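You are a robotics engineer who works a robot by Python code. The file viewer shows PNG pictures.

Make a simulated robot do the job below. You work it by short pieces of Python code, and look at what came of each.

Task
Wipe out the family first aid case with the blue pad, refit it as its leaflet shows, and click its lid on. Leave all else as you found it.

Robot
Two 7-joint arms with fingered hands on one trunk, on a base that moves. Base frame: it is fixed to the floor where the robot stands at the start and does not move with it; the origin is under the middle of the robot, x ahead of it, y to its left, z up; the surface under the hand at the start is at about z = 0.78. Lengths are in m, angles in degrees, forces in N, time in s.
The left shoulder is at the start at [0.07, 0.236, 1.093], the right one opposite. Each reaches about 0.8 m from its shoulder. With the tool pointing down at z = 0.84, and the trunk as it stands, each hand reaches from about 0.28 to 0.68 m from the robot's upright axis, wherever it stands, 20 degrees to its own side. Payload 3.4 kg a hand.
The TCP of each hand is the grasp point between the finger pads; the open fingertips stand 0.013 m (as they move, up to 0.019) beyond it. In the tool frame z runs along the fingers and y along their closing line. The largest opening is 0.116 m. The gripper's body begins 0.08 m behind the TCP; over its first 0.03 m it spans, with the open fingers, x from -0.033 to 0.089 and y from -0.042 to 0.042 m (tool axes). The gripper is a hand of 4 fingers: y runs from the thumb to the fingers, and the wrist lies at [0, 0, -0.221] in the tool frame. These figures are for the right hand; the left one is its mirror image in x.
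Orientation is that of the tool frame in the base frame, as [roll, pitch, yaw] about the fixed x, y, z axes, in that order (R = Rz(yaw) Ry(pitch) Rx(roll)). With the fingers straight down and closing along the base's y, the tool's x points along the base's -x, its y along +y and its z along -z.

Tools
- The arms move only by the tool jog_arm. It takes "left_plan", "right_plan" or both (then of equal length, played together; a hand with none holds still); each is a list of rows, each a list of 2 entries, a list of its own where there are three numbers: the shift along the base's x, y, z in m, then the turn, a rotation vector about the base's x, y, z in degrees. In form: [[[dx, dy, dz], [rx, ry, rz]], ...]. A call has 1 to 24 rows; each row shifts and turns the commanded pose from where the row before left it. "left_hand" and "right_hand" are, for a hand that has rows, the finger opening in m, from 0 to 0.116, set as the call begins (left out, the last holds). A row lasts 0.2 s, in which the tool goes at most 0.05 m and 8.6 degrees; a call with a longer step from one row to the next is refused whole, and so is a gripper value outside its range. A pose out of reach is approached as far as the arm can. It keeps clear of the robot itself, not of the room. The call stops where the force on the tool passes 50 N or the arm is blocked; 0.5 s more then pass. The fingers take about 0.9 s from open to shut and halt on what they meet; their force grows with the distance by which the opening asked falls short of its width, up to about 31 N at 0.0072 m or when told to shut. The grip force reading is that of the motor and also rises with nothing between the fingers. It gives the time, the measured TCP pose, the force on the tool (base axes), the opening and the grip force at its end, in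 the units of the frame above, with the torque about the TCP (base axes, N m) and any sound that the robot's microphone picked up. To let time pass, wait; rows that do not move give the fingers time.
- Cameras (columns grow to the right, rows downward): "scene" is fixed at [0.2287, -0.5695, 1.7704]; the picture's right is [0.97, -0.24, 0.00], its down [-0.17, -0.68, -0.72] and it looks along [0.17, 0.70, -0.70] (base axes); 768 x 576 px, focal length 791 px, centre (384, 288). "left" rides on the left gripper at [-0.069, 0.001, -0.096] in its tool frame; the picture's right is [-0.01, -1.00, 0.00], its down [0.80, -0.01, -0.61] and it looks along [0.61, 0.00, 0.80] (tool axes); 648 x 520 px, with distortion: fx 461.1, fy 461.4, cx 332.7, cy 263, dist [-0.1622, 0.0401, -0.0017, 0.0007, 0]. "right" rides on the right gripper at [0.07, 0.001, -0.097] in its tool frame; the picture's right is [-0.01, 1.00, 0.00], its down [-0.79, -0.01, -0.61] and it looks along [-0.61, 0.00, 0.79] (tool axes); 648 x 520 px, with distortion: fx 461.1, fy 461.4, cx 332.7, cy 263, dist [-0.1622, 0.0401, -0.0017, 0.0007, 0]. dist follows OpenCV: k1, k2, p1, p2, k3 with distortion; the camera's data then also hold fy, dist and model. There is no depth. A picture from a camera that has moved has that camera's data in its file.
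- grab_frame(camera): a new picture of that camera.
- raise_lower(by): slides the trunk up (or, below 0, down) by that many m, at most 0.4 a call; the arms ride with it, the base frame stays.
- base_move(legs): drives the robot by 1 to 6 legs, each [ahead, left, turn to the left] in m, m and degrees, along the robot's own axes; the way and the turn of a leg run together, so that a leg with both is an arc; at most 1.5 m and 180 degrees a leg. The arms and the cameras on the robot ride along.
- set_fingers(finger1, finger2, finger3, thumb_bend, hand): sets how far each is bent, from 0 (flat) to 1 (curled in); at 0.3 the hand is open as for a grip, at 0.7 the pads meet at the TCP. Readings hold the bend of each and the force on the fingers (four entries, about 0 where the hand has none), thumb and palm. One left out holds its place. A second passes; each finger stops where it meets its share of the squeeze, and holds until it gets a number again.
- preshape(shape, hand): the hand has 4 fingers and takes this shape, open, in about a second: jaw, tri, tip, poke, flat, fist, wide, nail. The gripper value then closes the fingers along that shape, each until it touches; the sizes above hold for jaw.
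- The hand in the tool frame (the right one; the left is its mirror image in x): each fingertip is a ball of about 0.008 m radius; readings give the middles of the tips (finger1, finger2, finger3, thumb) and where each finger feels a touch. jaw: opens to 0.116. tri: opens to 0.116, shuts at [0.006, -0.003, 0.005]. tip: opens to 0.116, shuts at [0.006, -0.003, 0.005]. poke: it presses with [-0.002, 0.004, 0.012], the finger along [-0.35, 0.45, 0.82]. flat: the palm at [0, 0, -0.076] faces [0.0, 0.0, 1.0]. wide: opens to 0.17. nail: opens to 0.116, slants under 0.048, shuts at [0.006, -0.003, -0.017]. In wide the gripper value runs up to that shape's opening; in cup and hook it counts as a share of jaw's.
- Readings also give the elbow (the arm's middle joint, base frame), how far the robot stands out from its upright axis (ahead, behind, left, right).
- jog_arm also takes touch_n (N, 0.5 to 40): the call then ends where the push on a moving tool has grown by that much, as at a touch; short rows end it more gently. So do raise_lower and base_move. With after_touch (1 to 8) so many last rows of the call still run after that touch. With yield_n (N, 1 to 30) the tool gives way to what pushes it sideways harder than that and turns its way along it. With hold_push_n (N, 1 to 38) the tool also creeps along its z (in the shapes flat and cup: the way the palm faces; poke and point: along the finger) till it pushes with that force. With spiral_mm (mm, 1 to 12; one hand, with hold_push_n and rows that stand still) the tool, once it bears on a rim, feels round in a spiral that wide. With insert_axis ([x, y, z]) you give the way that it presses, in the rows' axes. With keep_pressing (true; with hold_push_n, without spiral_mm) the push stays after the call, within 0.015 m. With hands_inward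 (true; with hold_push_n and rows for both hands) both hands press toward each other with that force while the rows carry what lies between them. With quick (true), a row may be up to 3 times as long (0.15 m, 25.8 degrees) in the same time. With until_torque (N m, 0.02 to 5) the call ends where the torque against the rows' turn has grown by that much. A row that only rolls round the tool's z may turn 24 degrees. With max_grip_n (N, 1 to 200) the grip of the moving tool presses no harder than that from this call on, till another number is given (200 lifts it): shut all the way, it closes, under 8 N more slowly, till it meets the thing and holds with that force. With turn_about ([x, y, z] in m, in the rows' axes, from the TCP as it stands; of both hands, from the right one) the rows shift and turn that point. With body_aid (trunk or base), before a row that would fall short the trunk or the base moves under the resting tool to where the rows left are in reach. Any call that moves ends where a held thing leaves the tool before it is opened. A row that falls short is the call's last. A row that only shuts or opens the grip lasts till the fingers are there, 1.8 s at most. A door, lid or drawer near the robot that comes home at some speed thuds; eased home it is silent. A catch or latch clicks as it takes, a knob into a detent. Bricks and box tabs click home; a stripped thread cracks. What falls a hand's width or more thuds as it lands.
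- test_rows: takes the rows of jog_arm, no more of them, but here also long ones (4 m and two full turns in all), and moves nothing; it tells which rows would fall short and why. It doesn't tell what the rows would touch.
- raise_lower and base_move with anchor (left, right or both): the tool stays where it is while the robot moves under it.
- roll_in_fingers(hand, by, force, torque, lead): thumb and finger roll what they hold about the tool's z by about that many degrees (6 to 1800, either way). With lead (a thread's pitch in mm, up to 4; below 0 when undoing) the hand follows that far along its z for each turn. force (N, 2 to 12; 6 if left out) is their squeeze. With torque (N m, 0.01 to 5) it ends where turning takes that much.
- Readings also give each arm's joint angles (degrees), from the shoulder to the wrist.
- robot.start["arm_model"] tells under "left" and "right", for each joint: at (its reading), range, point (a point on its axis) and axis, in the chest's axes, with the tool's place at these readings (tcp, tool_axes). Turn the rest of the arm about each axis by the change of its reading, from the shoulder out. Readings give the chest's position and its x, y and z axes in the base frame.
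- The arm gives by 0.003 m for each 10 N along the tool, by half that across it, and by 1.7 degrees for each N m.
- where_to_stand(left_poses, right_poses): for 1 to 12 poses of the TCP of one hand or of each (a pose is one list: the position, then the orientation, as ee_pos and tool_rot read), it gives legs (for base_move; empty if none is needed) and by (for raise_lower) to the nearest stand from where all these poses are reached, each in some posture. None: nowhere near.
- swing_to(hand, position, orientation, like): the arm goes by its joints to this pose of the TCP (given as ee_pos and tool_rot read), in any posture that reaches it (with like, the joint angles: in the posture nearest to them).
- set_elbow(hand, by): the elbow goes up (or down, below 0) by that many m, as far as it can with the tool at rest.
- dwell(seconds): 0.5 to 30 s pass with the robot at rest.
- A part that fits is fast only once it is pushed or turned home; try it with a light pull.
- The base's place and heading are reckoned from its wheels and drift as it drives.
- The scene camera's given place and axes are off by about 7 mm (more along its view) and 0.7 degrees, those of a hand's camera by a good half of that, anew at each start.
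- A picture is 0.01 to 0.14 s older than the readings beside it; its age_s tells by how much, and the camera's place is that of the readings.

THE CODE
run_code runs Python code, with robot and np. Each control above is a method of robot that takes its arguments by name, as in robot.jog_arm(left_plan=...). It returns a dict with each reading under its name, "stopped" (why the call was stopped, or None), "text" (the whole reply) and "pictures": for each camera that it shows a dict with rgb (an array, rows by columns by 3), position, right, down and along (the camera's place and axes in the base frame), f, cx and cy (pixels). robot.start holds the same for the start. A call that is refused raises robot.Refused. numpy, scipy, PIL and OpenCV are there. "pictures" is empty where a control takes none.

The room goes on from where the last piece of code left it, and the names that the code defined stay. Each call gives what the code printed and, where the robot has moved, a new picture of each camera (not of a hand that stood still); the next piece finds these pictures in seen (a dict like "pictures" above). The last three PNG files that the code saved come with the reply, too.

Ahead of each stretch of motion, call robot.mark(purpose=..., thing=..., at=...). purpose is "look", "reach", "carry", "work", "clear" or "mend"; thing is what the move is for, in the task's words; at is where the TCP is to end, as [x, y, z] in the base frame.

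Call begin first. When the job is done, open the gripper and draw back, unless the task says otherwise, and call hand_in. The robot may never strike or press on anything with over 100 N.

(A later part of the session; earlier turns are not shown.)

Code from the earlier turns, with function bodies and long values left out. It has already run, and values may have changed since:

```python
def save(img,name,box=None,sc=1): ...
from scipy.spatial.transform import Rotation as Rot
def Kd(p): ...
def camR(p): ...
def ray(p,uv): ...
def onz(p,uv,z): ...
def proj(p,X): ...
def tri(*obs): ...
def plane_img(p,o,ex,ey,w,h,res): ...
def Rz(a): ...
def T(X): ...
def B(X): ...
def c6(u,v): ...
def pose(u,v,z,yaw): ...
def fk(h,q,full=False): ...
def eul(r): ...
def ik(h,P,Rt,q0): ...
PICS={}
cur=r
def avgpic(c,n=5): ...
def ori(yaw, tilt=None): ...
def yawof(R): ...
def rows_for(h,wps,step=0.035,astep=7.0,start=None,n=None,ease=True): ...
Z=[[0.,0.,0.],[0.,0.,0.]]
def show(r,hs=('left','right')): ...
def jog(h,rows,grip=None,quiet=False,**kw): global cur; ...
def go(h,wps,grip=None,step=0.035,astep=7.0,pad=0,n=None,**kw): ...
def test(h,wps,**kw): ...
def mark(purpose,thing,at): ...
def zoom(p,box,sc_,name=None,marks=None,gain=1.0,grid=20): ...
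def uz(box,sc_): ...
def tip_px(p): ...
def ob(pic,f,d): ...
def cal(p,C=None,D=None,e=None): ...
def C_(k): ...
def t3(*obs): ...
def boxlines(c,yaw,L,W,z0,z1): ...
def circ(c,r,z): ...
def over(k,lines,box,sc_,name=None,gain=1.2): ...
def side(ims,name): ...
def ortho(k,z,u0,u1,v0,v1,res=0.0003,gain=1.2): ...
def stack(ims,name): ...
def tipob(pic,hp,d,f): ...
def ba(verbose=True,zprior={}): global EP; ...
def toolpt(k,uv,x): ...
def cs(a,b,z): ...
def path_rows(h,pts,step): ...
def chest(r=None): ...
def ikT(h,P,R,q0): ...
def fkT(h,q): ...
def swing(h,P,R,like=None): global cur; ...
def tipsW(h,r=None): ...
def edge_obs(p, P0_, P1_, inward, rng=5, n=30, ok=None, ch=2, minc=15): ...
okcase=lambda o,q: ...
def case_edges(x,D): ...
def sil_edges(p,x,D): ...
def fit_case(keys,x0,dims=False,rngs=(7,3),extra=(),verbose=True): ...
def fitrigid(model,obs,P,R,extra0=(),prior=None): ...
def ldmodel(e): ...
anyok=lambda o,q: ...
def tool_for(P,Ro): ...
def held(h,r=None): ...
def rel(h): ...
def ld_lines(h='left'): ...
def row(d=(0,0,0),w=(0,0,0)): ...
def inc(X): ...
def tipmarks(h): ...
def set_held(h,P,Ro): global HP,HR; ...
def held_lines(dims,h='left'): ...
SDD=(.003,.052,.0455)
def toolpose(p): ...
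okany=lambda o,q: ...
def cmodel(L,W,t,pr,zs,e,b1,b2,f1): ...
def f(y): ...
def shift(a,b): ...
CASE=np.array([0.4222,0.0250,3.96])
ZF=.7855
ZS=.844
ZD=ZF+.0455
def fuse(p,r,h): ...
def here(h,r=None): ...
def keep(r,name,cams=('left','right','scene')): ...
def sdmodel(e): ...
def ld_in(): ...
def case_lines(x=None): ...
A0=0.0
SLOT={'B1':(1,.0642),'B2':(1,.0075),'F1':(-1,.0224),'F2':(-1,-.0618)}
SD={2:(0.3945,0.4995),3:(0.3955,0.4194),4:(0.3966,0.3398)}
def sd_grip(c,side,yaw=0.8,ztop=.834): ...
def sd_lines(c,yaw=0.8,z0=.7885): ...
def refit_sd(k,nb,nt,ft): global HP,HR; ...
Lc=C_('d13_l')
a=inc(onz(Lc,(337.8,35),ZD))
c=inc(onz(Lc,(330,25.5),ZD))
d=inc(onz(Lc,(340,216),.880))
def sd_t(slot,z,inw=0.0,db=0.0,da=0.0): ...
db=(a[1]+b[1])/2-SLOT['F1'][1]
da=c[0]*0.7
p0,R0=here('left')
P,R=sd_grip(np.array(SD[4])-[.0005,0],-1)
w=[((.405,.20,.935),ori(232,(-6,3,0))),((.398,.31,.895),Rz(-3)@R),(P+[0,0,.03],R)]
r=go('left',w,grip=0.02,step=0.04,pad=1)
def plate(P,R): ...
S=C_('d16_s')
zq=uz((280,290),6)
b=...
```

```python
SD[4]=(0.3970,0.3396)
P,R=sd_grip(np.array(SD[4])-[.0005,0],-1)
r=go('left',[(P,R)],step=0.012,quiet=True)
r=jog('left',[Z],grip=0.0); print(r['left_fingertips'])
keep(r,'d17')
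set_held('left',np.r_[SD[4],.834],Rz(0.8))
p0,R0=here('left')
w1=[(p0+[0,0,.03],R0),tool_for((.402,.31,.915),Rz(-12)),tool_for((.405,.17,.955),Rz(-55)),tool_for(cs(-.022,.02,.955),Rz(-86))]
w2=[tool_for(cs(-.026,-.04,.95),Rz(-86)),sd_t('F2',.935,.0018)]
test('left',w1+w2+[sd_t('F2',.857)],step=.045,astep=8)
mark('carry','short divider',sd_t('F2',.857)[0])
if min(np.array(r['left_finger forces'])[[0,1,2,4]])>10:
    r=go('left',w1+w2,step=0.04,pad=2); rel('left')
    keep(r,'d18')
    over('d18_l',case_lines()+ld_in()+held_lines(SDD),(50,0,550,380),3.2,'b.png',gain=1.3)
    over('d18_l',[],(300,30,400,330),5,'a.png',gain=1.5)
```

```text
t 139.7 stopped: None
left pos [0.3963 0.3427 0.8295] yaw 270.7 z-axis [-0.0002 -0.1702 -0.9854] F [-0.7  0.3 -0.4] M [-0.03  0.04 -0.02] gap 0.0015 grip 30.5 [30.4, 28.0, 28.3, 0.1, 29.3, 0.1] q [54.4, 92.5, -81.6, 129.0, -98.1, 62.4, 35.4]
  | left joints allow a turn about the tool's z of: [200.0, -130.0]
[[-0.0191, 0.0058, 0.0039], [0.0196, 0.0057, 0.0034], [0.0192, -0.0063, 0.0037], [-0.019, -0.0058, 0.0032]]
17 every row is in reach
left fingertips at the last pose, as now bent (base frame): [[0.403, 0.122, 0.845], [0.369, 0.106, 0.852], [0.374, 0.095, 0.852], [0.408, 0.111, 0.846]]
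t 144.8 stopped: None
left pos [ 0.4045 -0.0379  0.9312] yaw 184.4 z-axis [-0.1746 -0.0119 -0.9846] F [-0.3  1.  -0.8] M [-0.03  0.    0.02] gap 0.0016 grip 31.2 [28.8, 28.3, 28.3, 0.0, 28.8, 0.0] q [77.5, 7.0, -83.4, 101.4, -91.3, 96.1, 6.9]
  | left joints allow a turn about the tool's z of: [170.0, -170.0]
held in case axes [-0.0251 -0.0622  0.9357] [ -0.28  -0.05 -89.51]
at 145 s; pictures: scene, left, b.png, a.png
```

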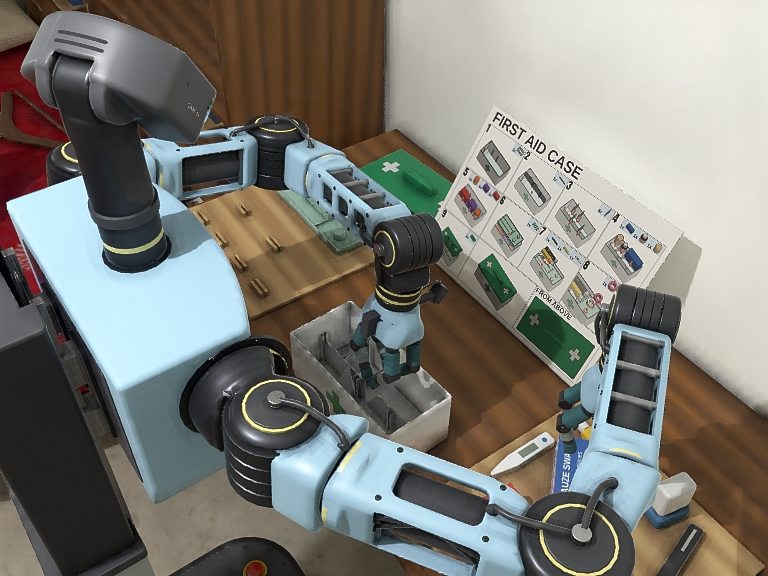

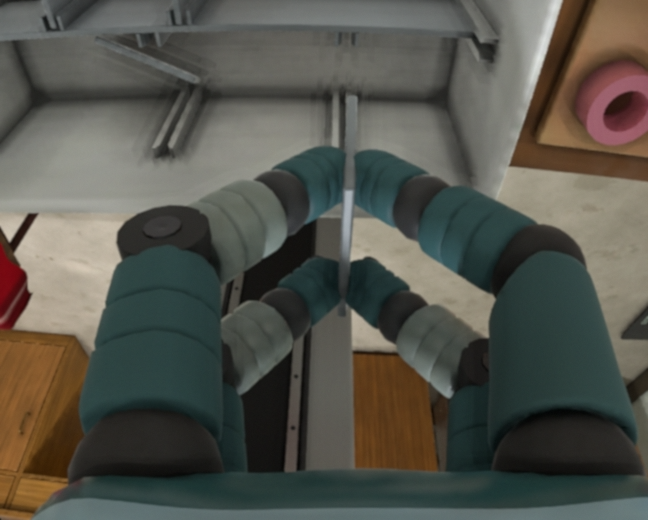

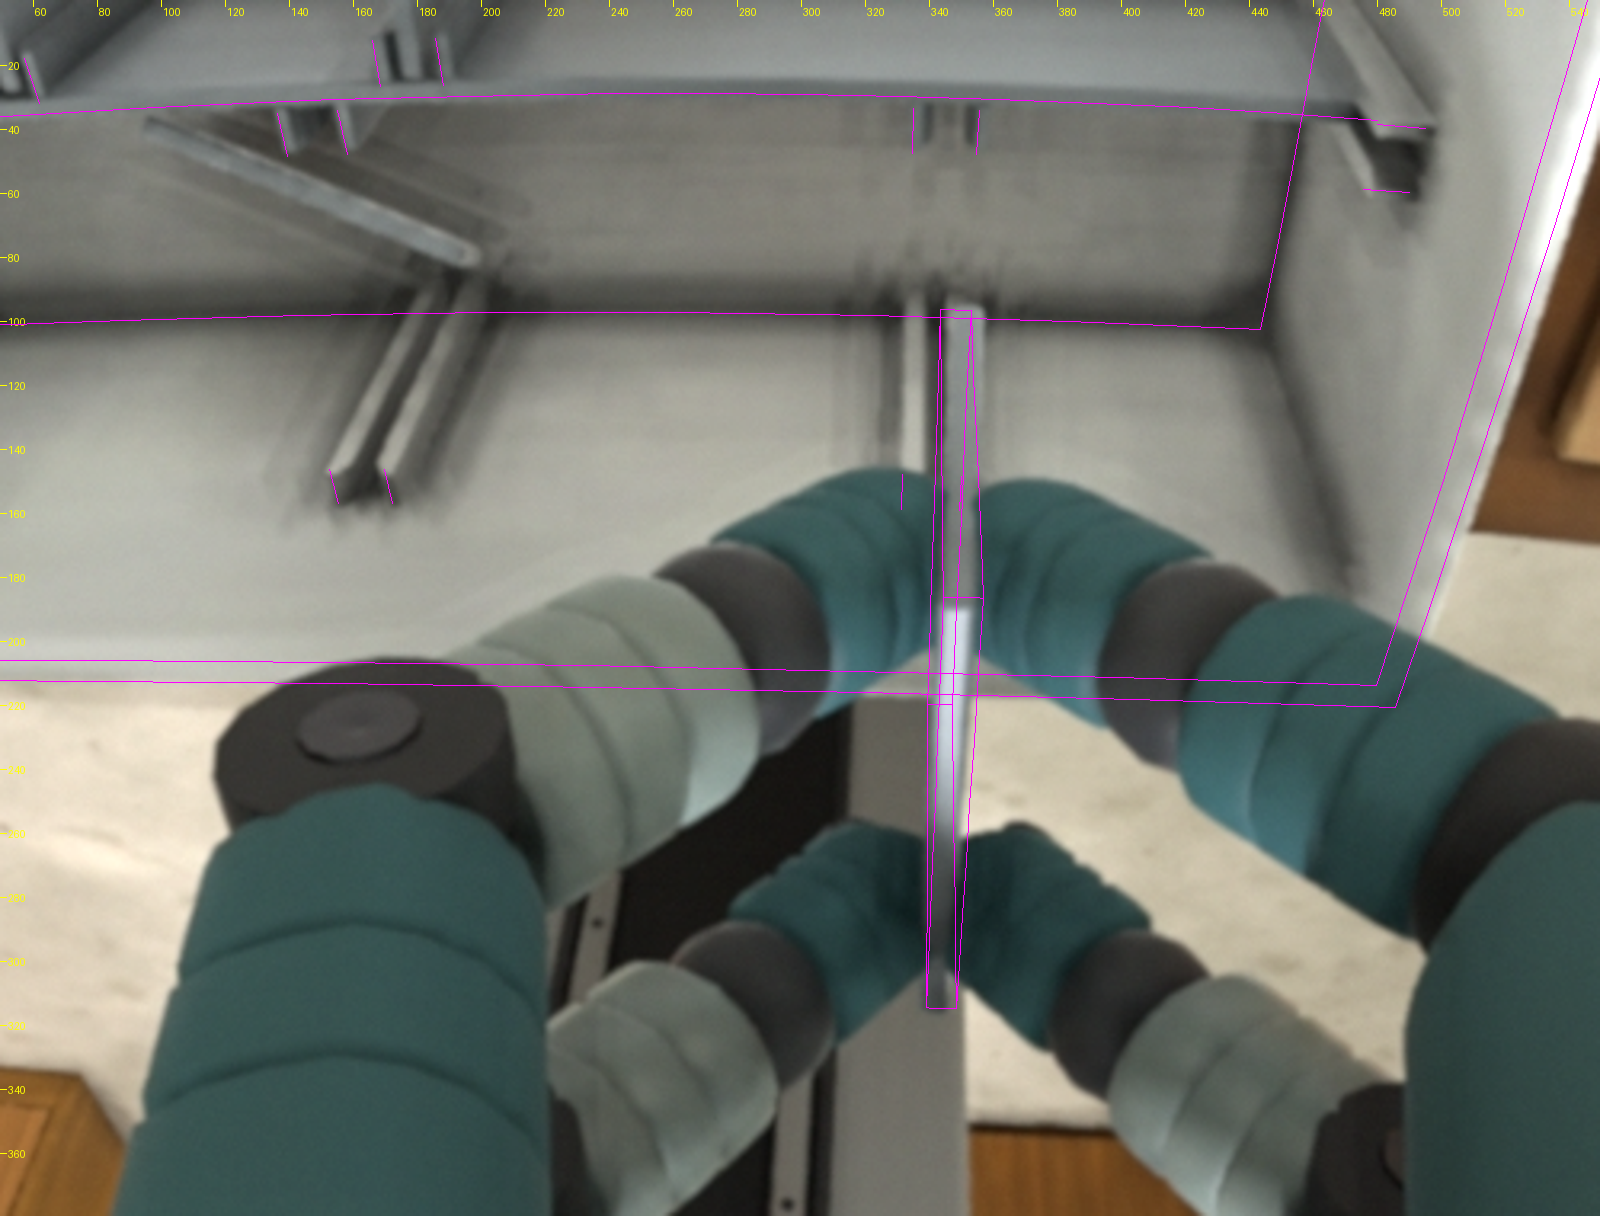

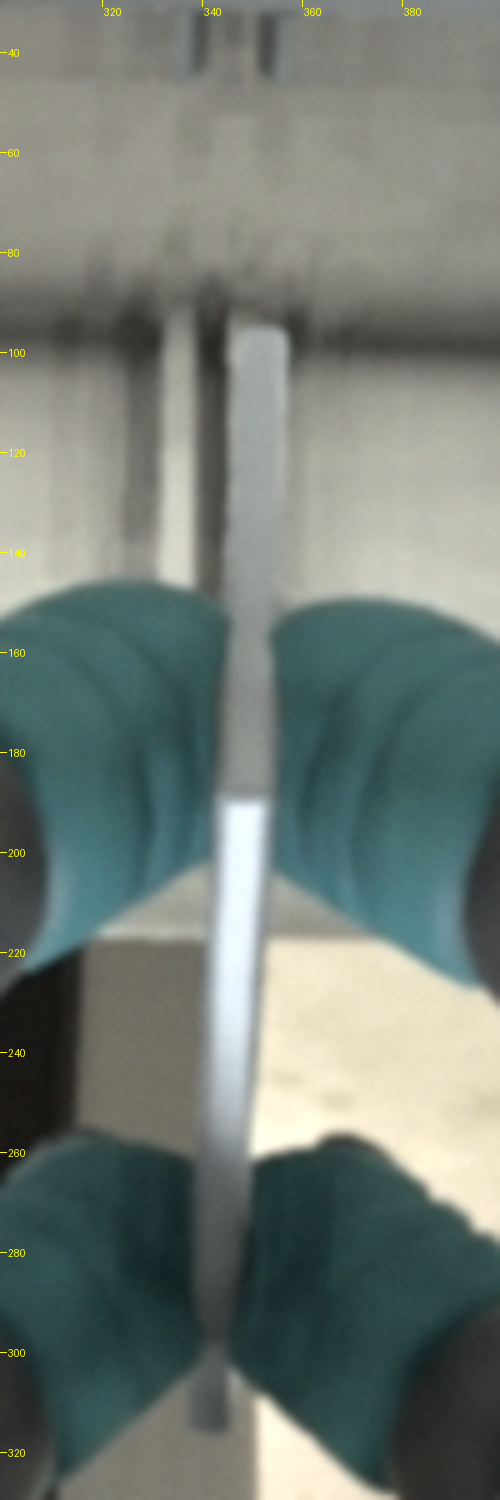

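```python
refit_sd('d18_l',(352.5,94.5),(348,189.5),(341.5,315.5))
Lc=C_('d18_l')
a=inc(onz(Lc,(346,38),ZD)); b=inc(onz(Lc,(341.5,94),ZF)); c=inc(onz(Lc,(330,27.5),ZD)); d=inc(onz(Lc,(340,217),.880)); print('ld slot',a,'wall slot',b,'ld top',c,'front outer',d)
db=(a[1]+b[1])/2-SLOT['F2'][1]; da=c[0]*0.7; print(db,da)
r=go('left',[sd_t('F2',.92,.0015,db,da),sd_t('F2',.90,0,db,da),sd_t('F2',.857,0,db,da)],step=0.01,touch_n=3.5); rel('left')
keep(r,'d19')
over('d19_l',case_lines()+ld_in()+held_lines(SDD),(0,0,560,380),2.8,'a.png',gain=1.5)
```

```text
res [('nb', [-0.1, 0.4]), ('nt', [0.1, -0.3]), ('ft', [0.0, -0.1])] extra []
held in case axes [-0.0252 -0.0615  0.9363] [  1.13  -2.4  -89.67]
ld slot [-0.0033 -0.0621  0.831 ] wall slot [-0.0524 -0.0621  0.7855] ld top [ 0.001  -0.0554  0.831 ] front outer [-0.0592 -0.0614  0.88  ]
-0.00028779950159715795 0.0006678230255272054
t 148.5 stopped: None
left pos [ 0.4019 -0.0382  0.8516] yaw 184.4 z-axis [-0.2003  0.0258 -0.9794] F [-0.5 -1.  -1.1] M [0.   0.03 0.01] gap 0.0016 grip 30.9 [28.9, 28.7, 30.1, 0.1, 28.5, 0.0] q [71.5, 5.3, -91.5, 95.8, -97.4, 90.3, 3.4]
  | left joints allow a turn about the tool's z of: [170.0, -180.0]
held in case axes [-0.0277 -0.0617  0.8568] [ -0.21  -0.17 -89.99]
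at 148 s; pictures: scene, left, a.png
```

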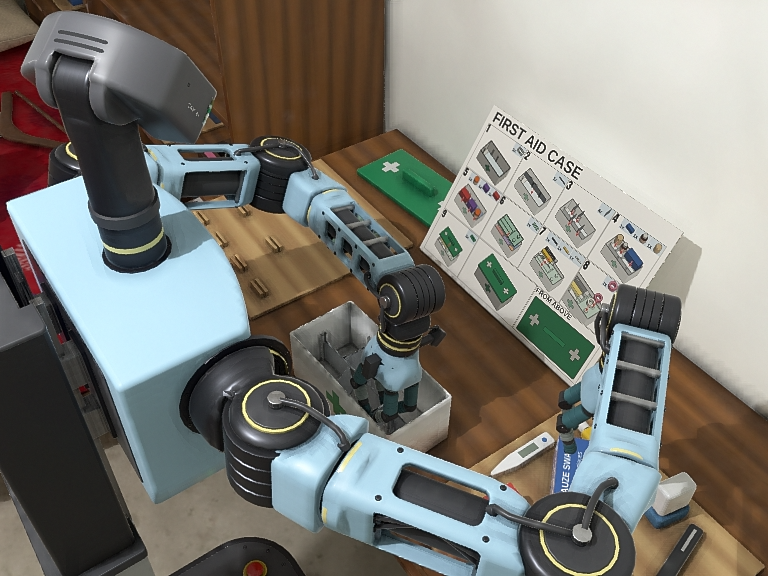

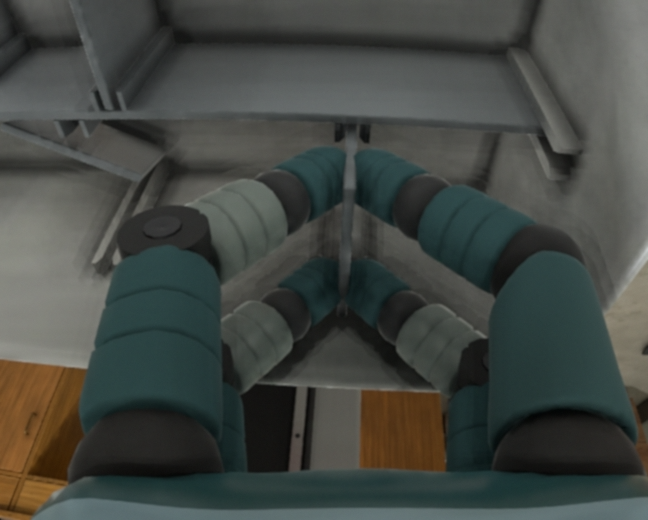

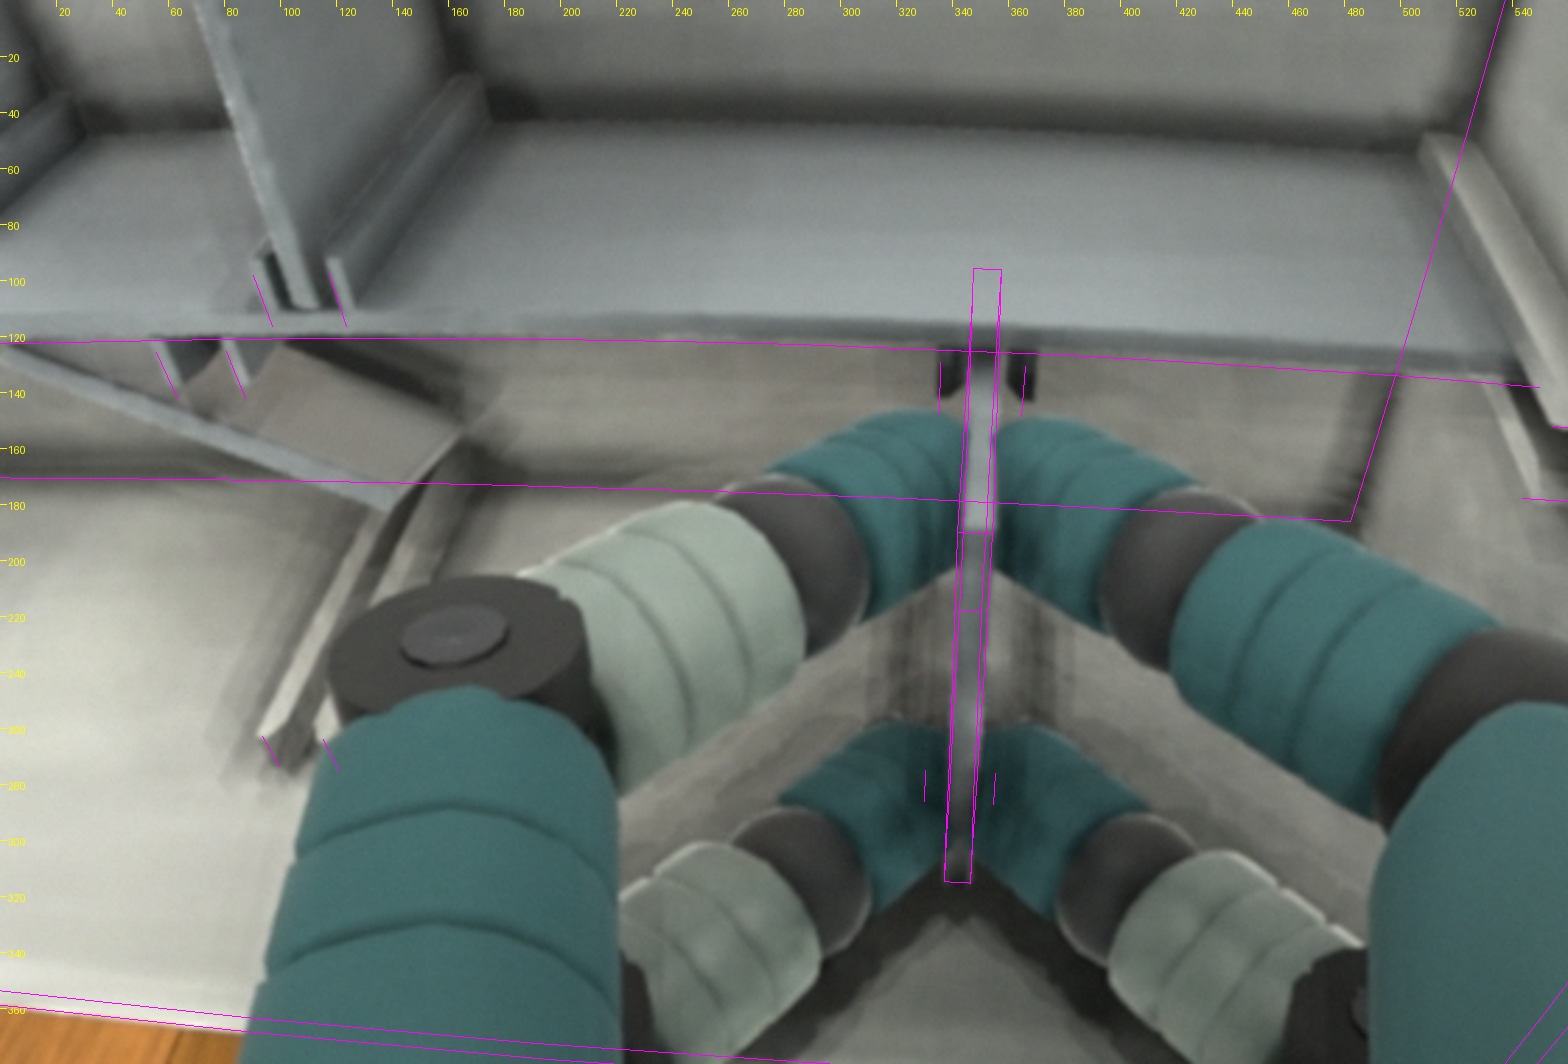

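```python
p0,R0=here('left')
mark('clear','short divider',p0+[.003,0,.06])
r=jog('left',[Z,Z,Z],grip=0.013); print(r['left_fingertips'])
keep(r,'d20')
z28=uz((0,0),2.8); z32=uz((50,0),3.2); z14=uz((325,350),14)
A=t3(('d18_l',z32(148,124)),('d16_s',z14(338,245)))
Bp=t3(('d18_l',z32(476,258)),('d19_l',z28(393,503)))
Cp=t3(('d18_l',z32(470,245)),('d19_l',z28(462,432)))
print('A',inc(A[0]),A[1]); print('B',inc(Bp[0]),Bp[1]); print('C',inc(Cp[0]),Cp[1])
print('D',t3(('d19_l',z28(280,345)),('d16_s',z14(412,555))),inc(t3(('d19_l',z28(280,345)),('d16_s',z14(412,555)))[0]))
over('d20_l',[],(0,0,560,380),2.5,'a.png',gain=1.5)
over('d18_l',[],(70,10,230,120),8,'b.png',gain=1.8)
```

```text
t 150.1 stopped: None
left pos [ 0.4019 -0.0378  0.8515] yaw 184.3 z-axis [-0.1992  0.0284 -0.9795] F [-0.1 -1.4  0.1] M [ 0.01 -0.01  0.01] gap 0.013 grip 0.1 [0.1, 0.0, 0.1, 0.0, 0.0, 0.1] q [71.5, 5.3, -91.5, 95.9, -97.4, 90.3, 3.4]
  | left joints allow a turn about the tool's z of: [170.0, -180.0]
[[-0.0189, 0.0136, 0.0041], [0.0203, 0.0143, 0.0051], [0.0186, -0.0142, 0.0039], [-0.02, -0.0143, 0.004]]
A [-0.0025  0.0455  0.83  ] [array([ 0.5, -0.2]), array([-0.1, -0.1])]
B [-0.0215  0.0033  0.8323] [array([-2.1, -1.6]), array([3.1, 2. ])]
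C [-0.0409  0.0152  0.7904] [array([2. , 1.2]), array([-2.6, -1.4])]
D (array([0.4084, 0.0451, 0.811 ]), [array([ 8.9, -2.8]), array([-1. , -1.8])]) [-0.0124  0.021   0.811 ]
at 150 s; pictures: scene, left, a.png, b.png
```

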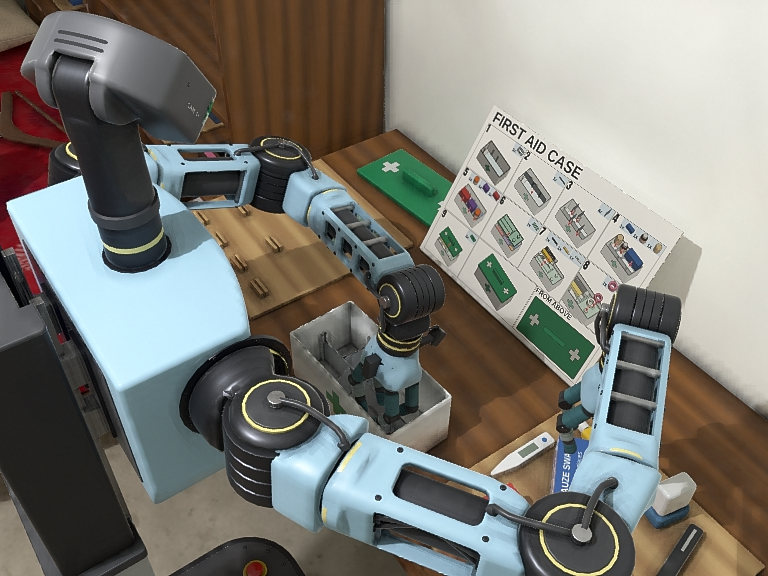

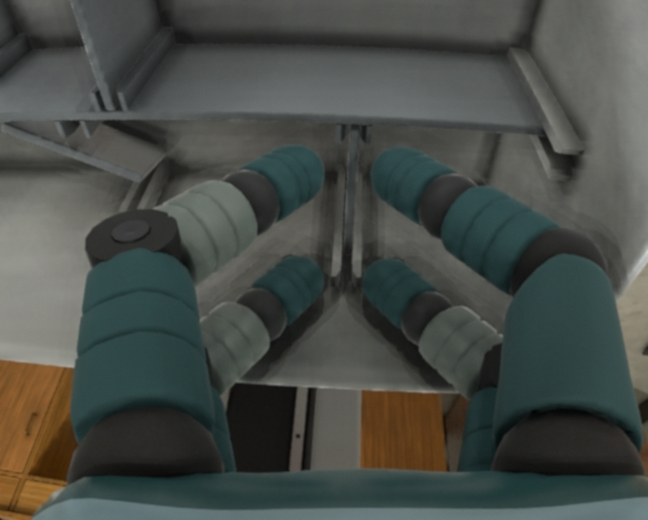

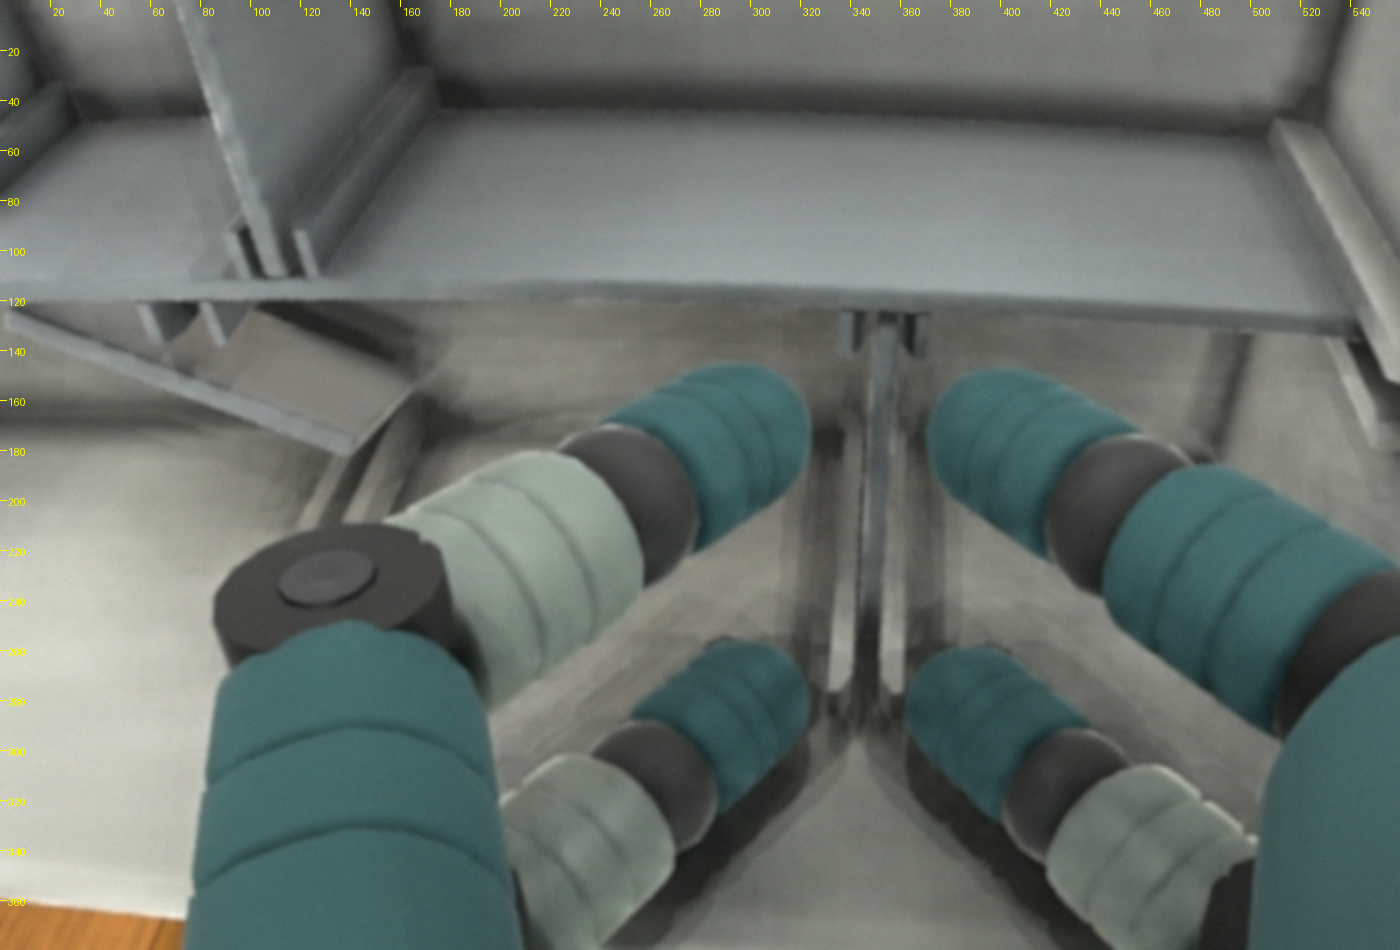

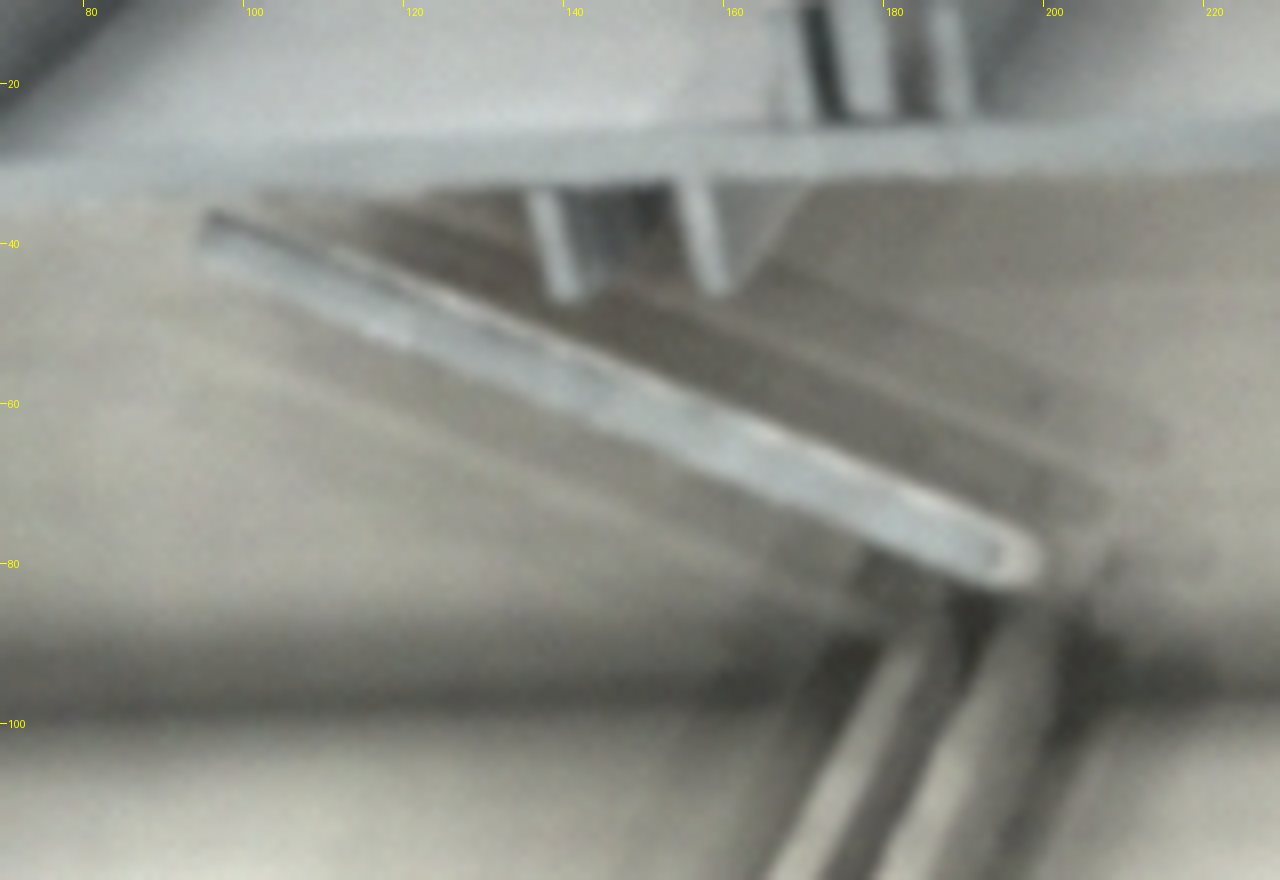

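```python
p0,R0=here('left')
r=go('left',[(p0+[.003,0,.045],R0),(cs(-.02,-.03,.915),ori(184,(0,5,0))),(cs(-.03,.03,.915),ori(184))],step=0.03,quiet=True)
mark('mend','short divider',cs(-.02,.03,.83))
cur=robot.preshape(shape='tip',hand='left'); show(cur,('left',)); print(cur['left_fingertips'],cur['left_bend'])
keep(cur,'m1')
over('m1_l',tipmarks('left'),(0,0,648,520),2,'a.png',gain=1.3)
over('m1_s',[],(270,230,460,450),5,'b.png',gain=1.3)
```

```text
t 152.5 stopped: None
left pos [0.39   0.0535 0.9159] yaw 184.1 z-axis [-0.002 -0.003 -1.   ] F [ 0.5  0.8 -0.5] M [-0.03  0.01  0.03] gap 0.1156 grip 0.1 [0.1, 0.0, 0.0, 0.0, 0.0, 0.0] q [78.3, 26.1, -87.7, 126.4, -100.3, 93.7, 12.3]
[[-0.0186, 0.0645, 0.0052], [0.0188, 0.065, 0.0066], [0.0189, -0.0636, 0.0054], [-0.019, -0.0649, 0.0047]] [0.31, 0.31, 0.31, 0.24]
at 153 s; pictures: scene, left, a.png, b.png
```

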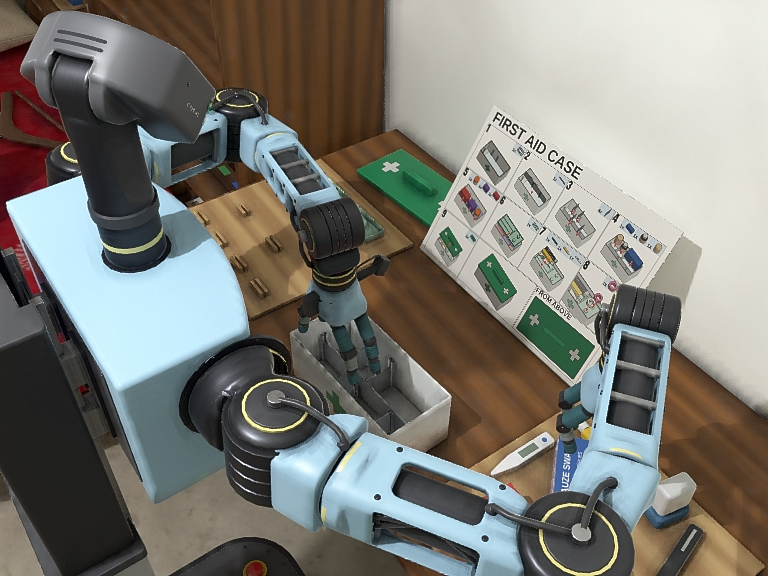

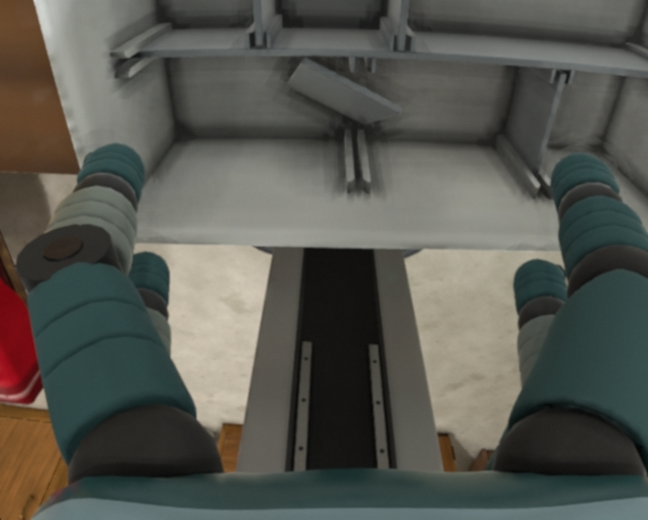

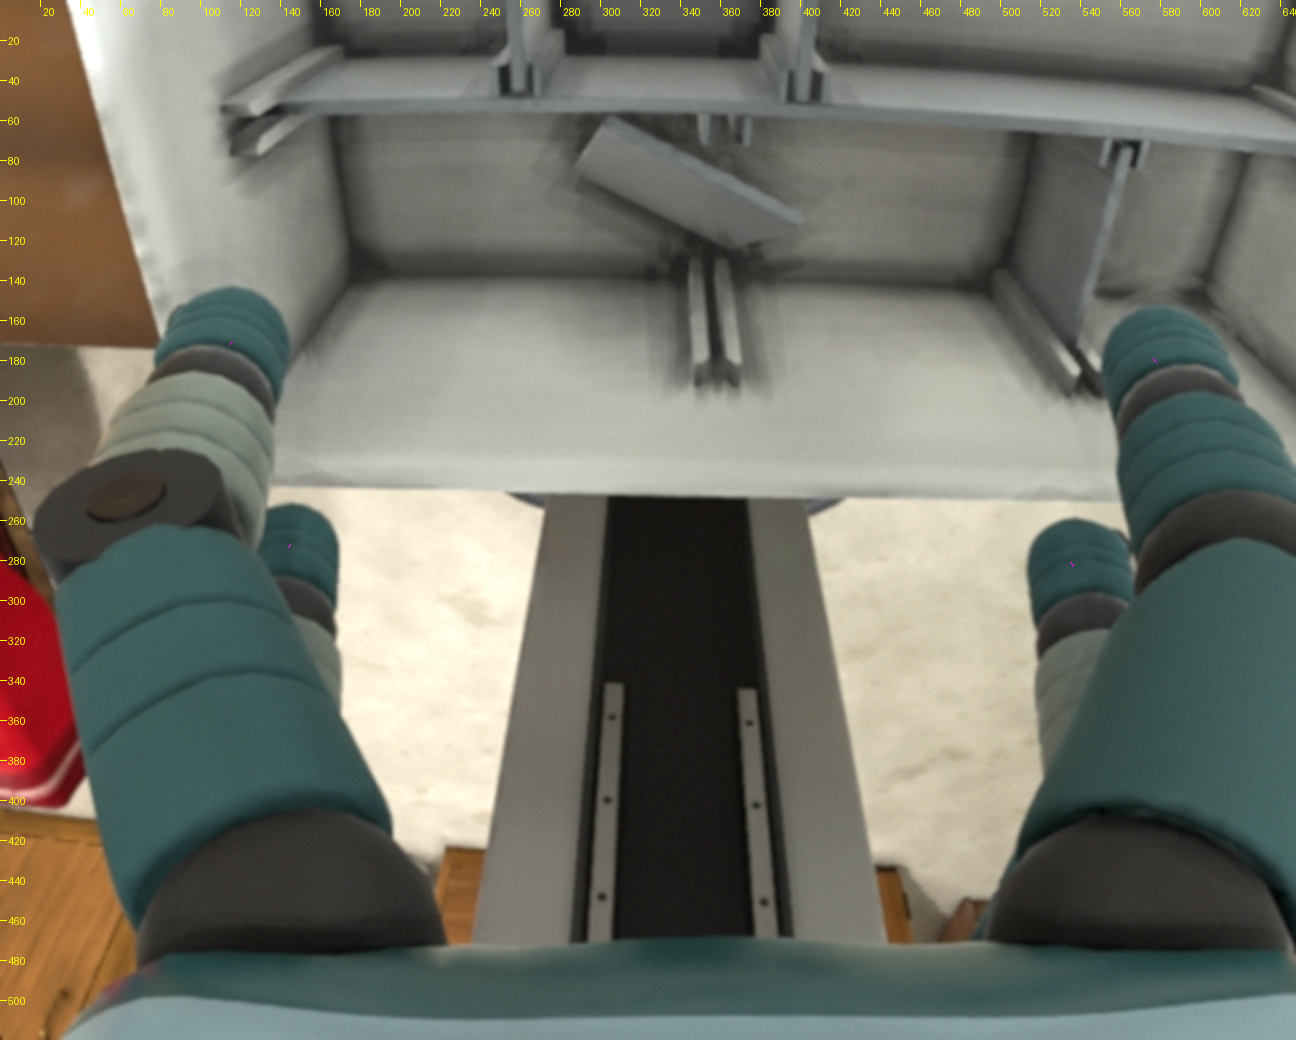

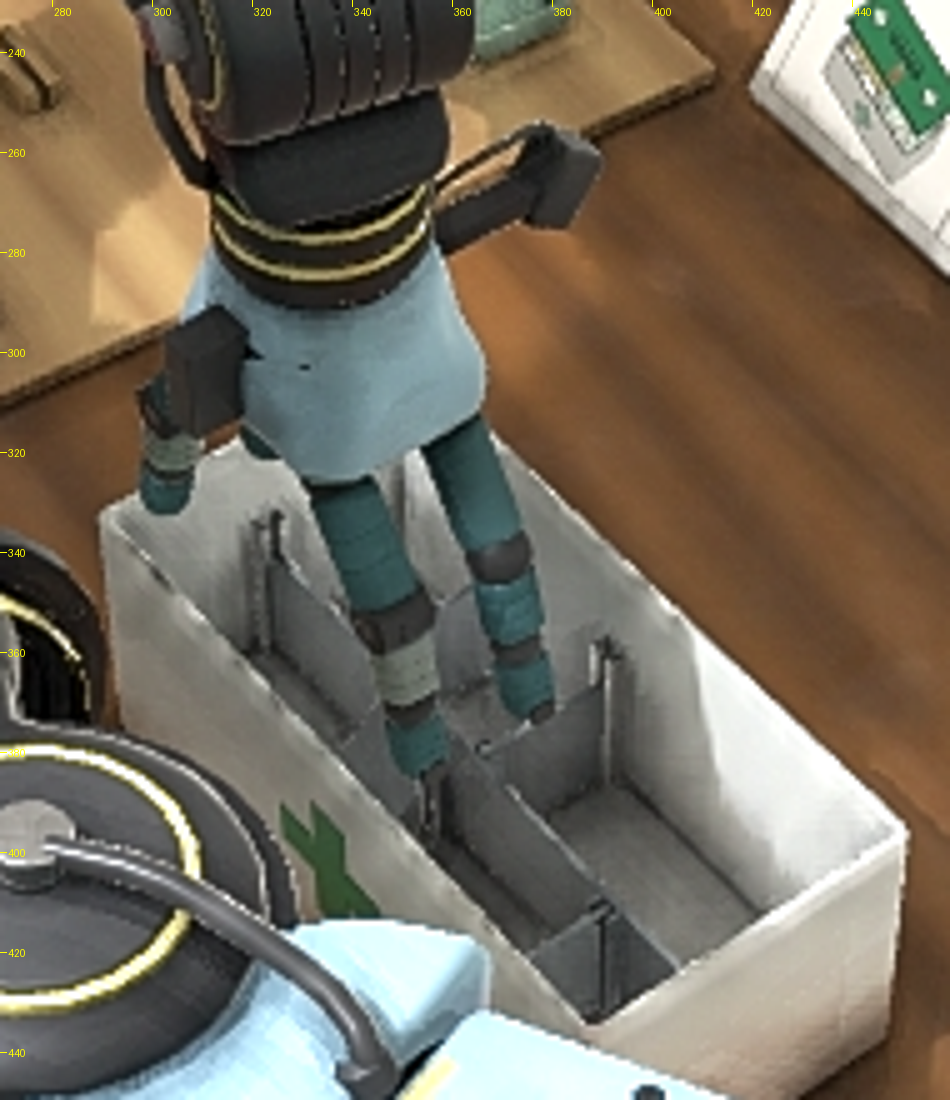

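```python
zz2=uz((0,0),2); z8=uz((70,10),8)
def fm(e): return dict(A=(0,.02275,0),B=(0,-.02275,0),C=(0,-.02275,-.0525),D=(0,.02275,-.0525),Cf=(-.0015,-.02275,-.0525),Df=(-.0015,.02275,-.0525),Cb=(.0015,-.02275,-.0525))
obs=[('m1_l',n,np.array(zz2(*xy))) for n,xy in dict(A=(610,120),B=(802,219),Cf=(735,247),Df=(578,166)).items()]
obs+=[('d18_l',n,np.array(z8(*xy))) for n,xy in dict(A=(205,238),B=(1008,560)).items()]
obs+=[('d19_l','B',np.array(z28(393,503))),('d19_l','Cb',np.array(z28(460,430))),('d16_s','A',np.array(z14(338,245)))]
R0_=Rz(CASE[2]-24)@Rot.from_euler('y',27,degrees=True).as_matrix()
PF,RF=fitrigid(fm,obs,cs(-.012,.025,.832),R0_,extra0=np.zeros(0),prior=20.)
for n in 'ABCD': print(n,inc(PF+RF@np.array(fm(0)[n])))
print('normal',RF[:,0]@Rz(CASE[2]))
r=jog('left',[Z,Z,Z],grip=0.05); print(r['left_fingertips'],r['left_bend'])
keep(r,'m2')
over('m2_l',tipmarks('left'),(0,0,648,520),2,'a.png',gain=1.3)
over('m2_s',[],(270,230,460,450),5,'b.png',gain=1.3)
```

```text
res [('A', [1.2, 0.6]), ('B', [0.8, 2.6]), ('Cf', [-1.8, 0.4]), ('Df', [-0.2, 1.3]), ('A', [-0.5, -2.8]), ('B', [-2.3, -1.0]), ('B', [-0.2, 0.3]), ('Cb', [3.2, -6.3]), ('A', [0.3, -0.8])] extra []
A [-0.0015  0.0458  0.8306]
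B [-0.0221  0.0052  0.8307]
C [-0.0441  0.0162  0.7843]
D [-0.0234  0.0568  0.7841]
normal [ 0.7875 -0.4022 -0.467 ]
t 154.5 stopped: None
left pos [0.39   0.0535 0.9159] yaw 184.1 z-axis [-0.002 -0.003 -1.   ] F [-0.4 -0.1  0.5] M [-0.01 -0.02  0.  ] gap 0.0495 grip 0.0 [0.0, 0.0, 0.0, 0.1, 0.0, 0.1] q [78.3, 26.1, -87.7, 126.4, -100.3, 93.7, 12.3]
  | left joints allow a turn about the tool's z of: [180.0, -160.0]
[[-0.0189, 0.0312, 0.0038], [0.019, 0.0315, 0.0044], [0.0193, -0.0335, 0.0036], [-0.0188, -0.033, 0.0052]] [0.53, 0.53, 0.53, 0.53]
at 155 s; pictures: scene, left, a.png, b.png
```

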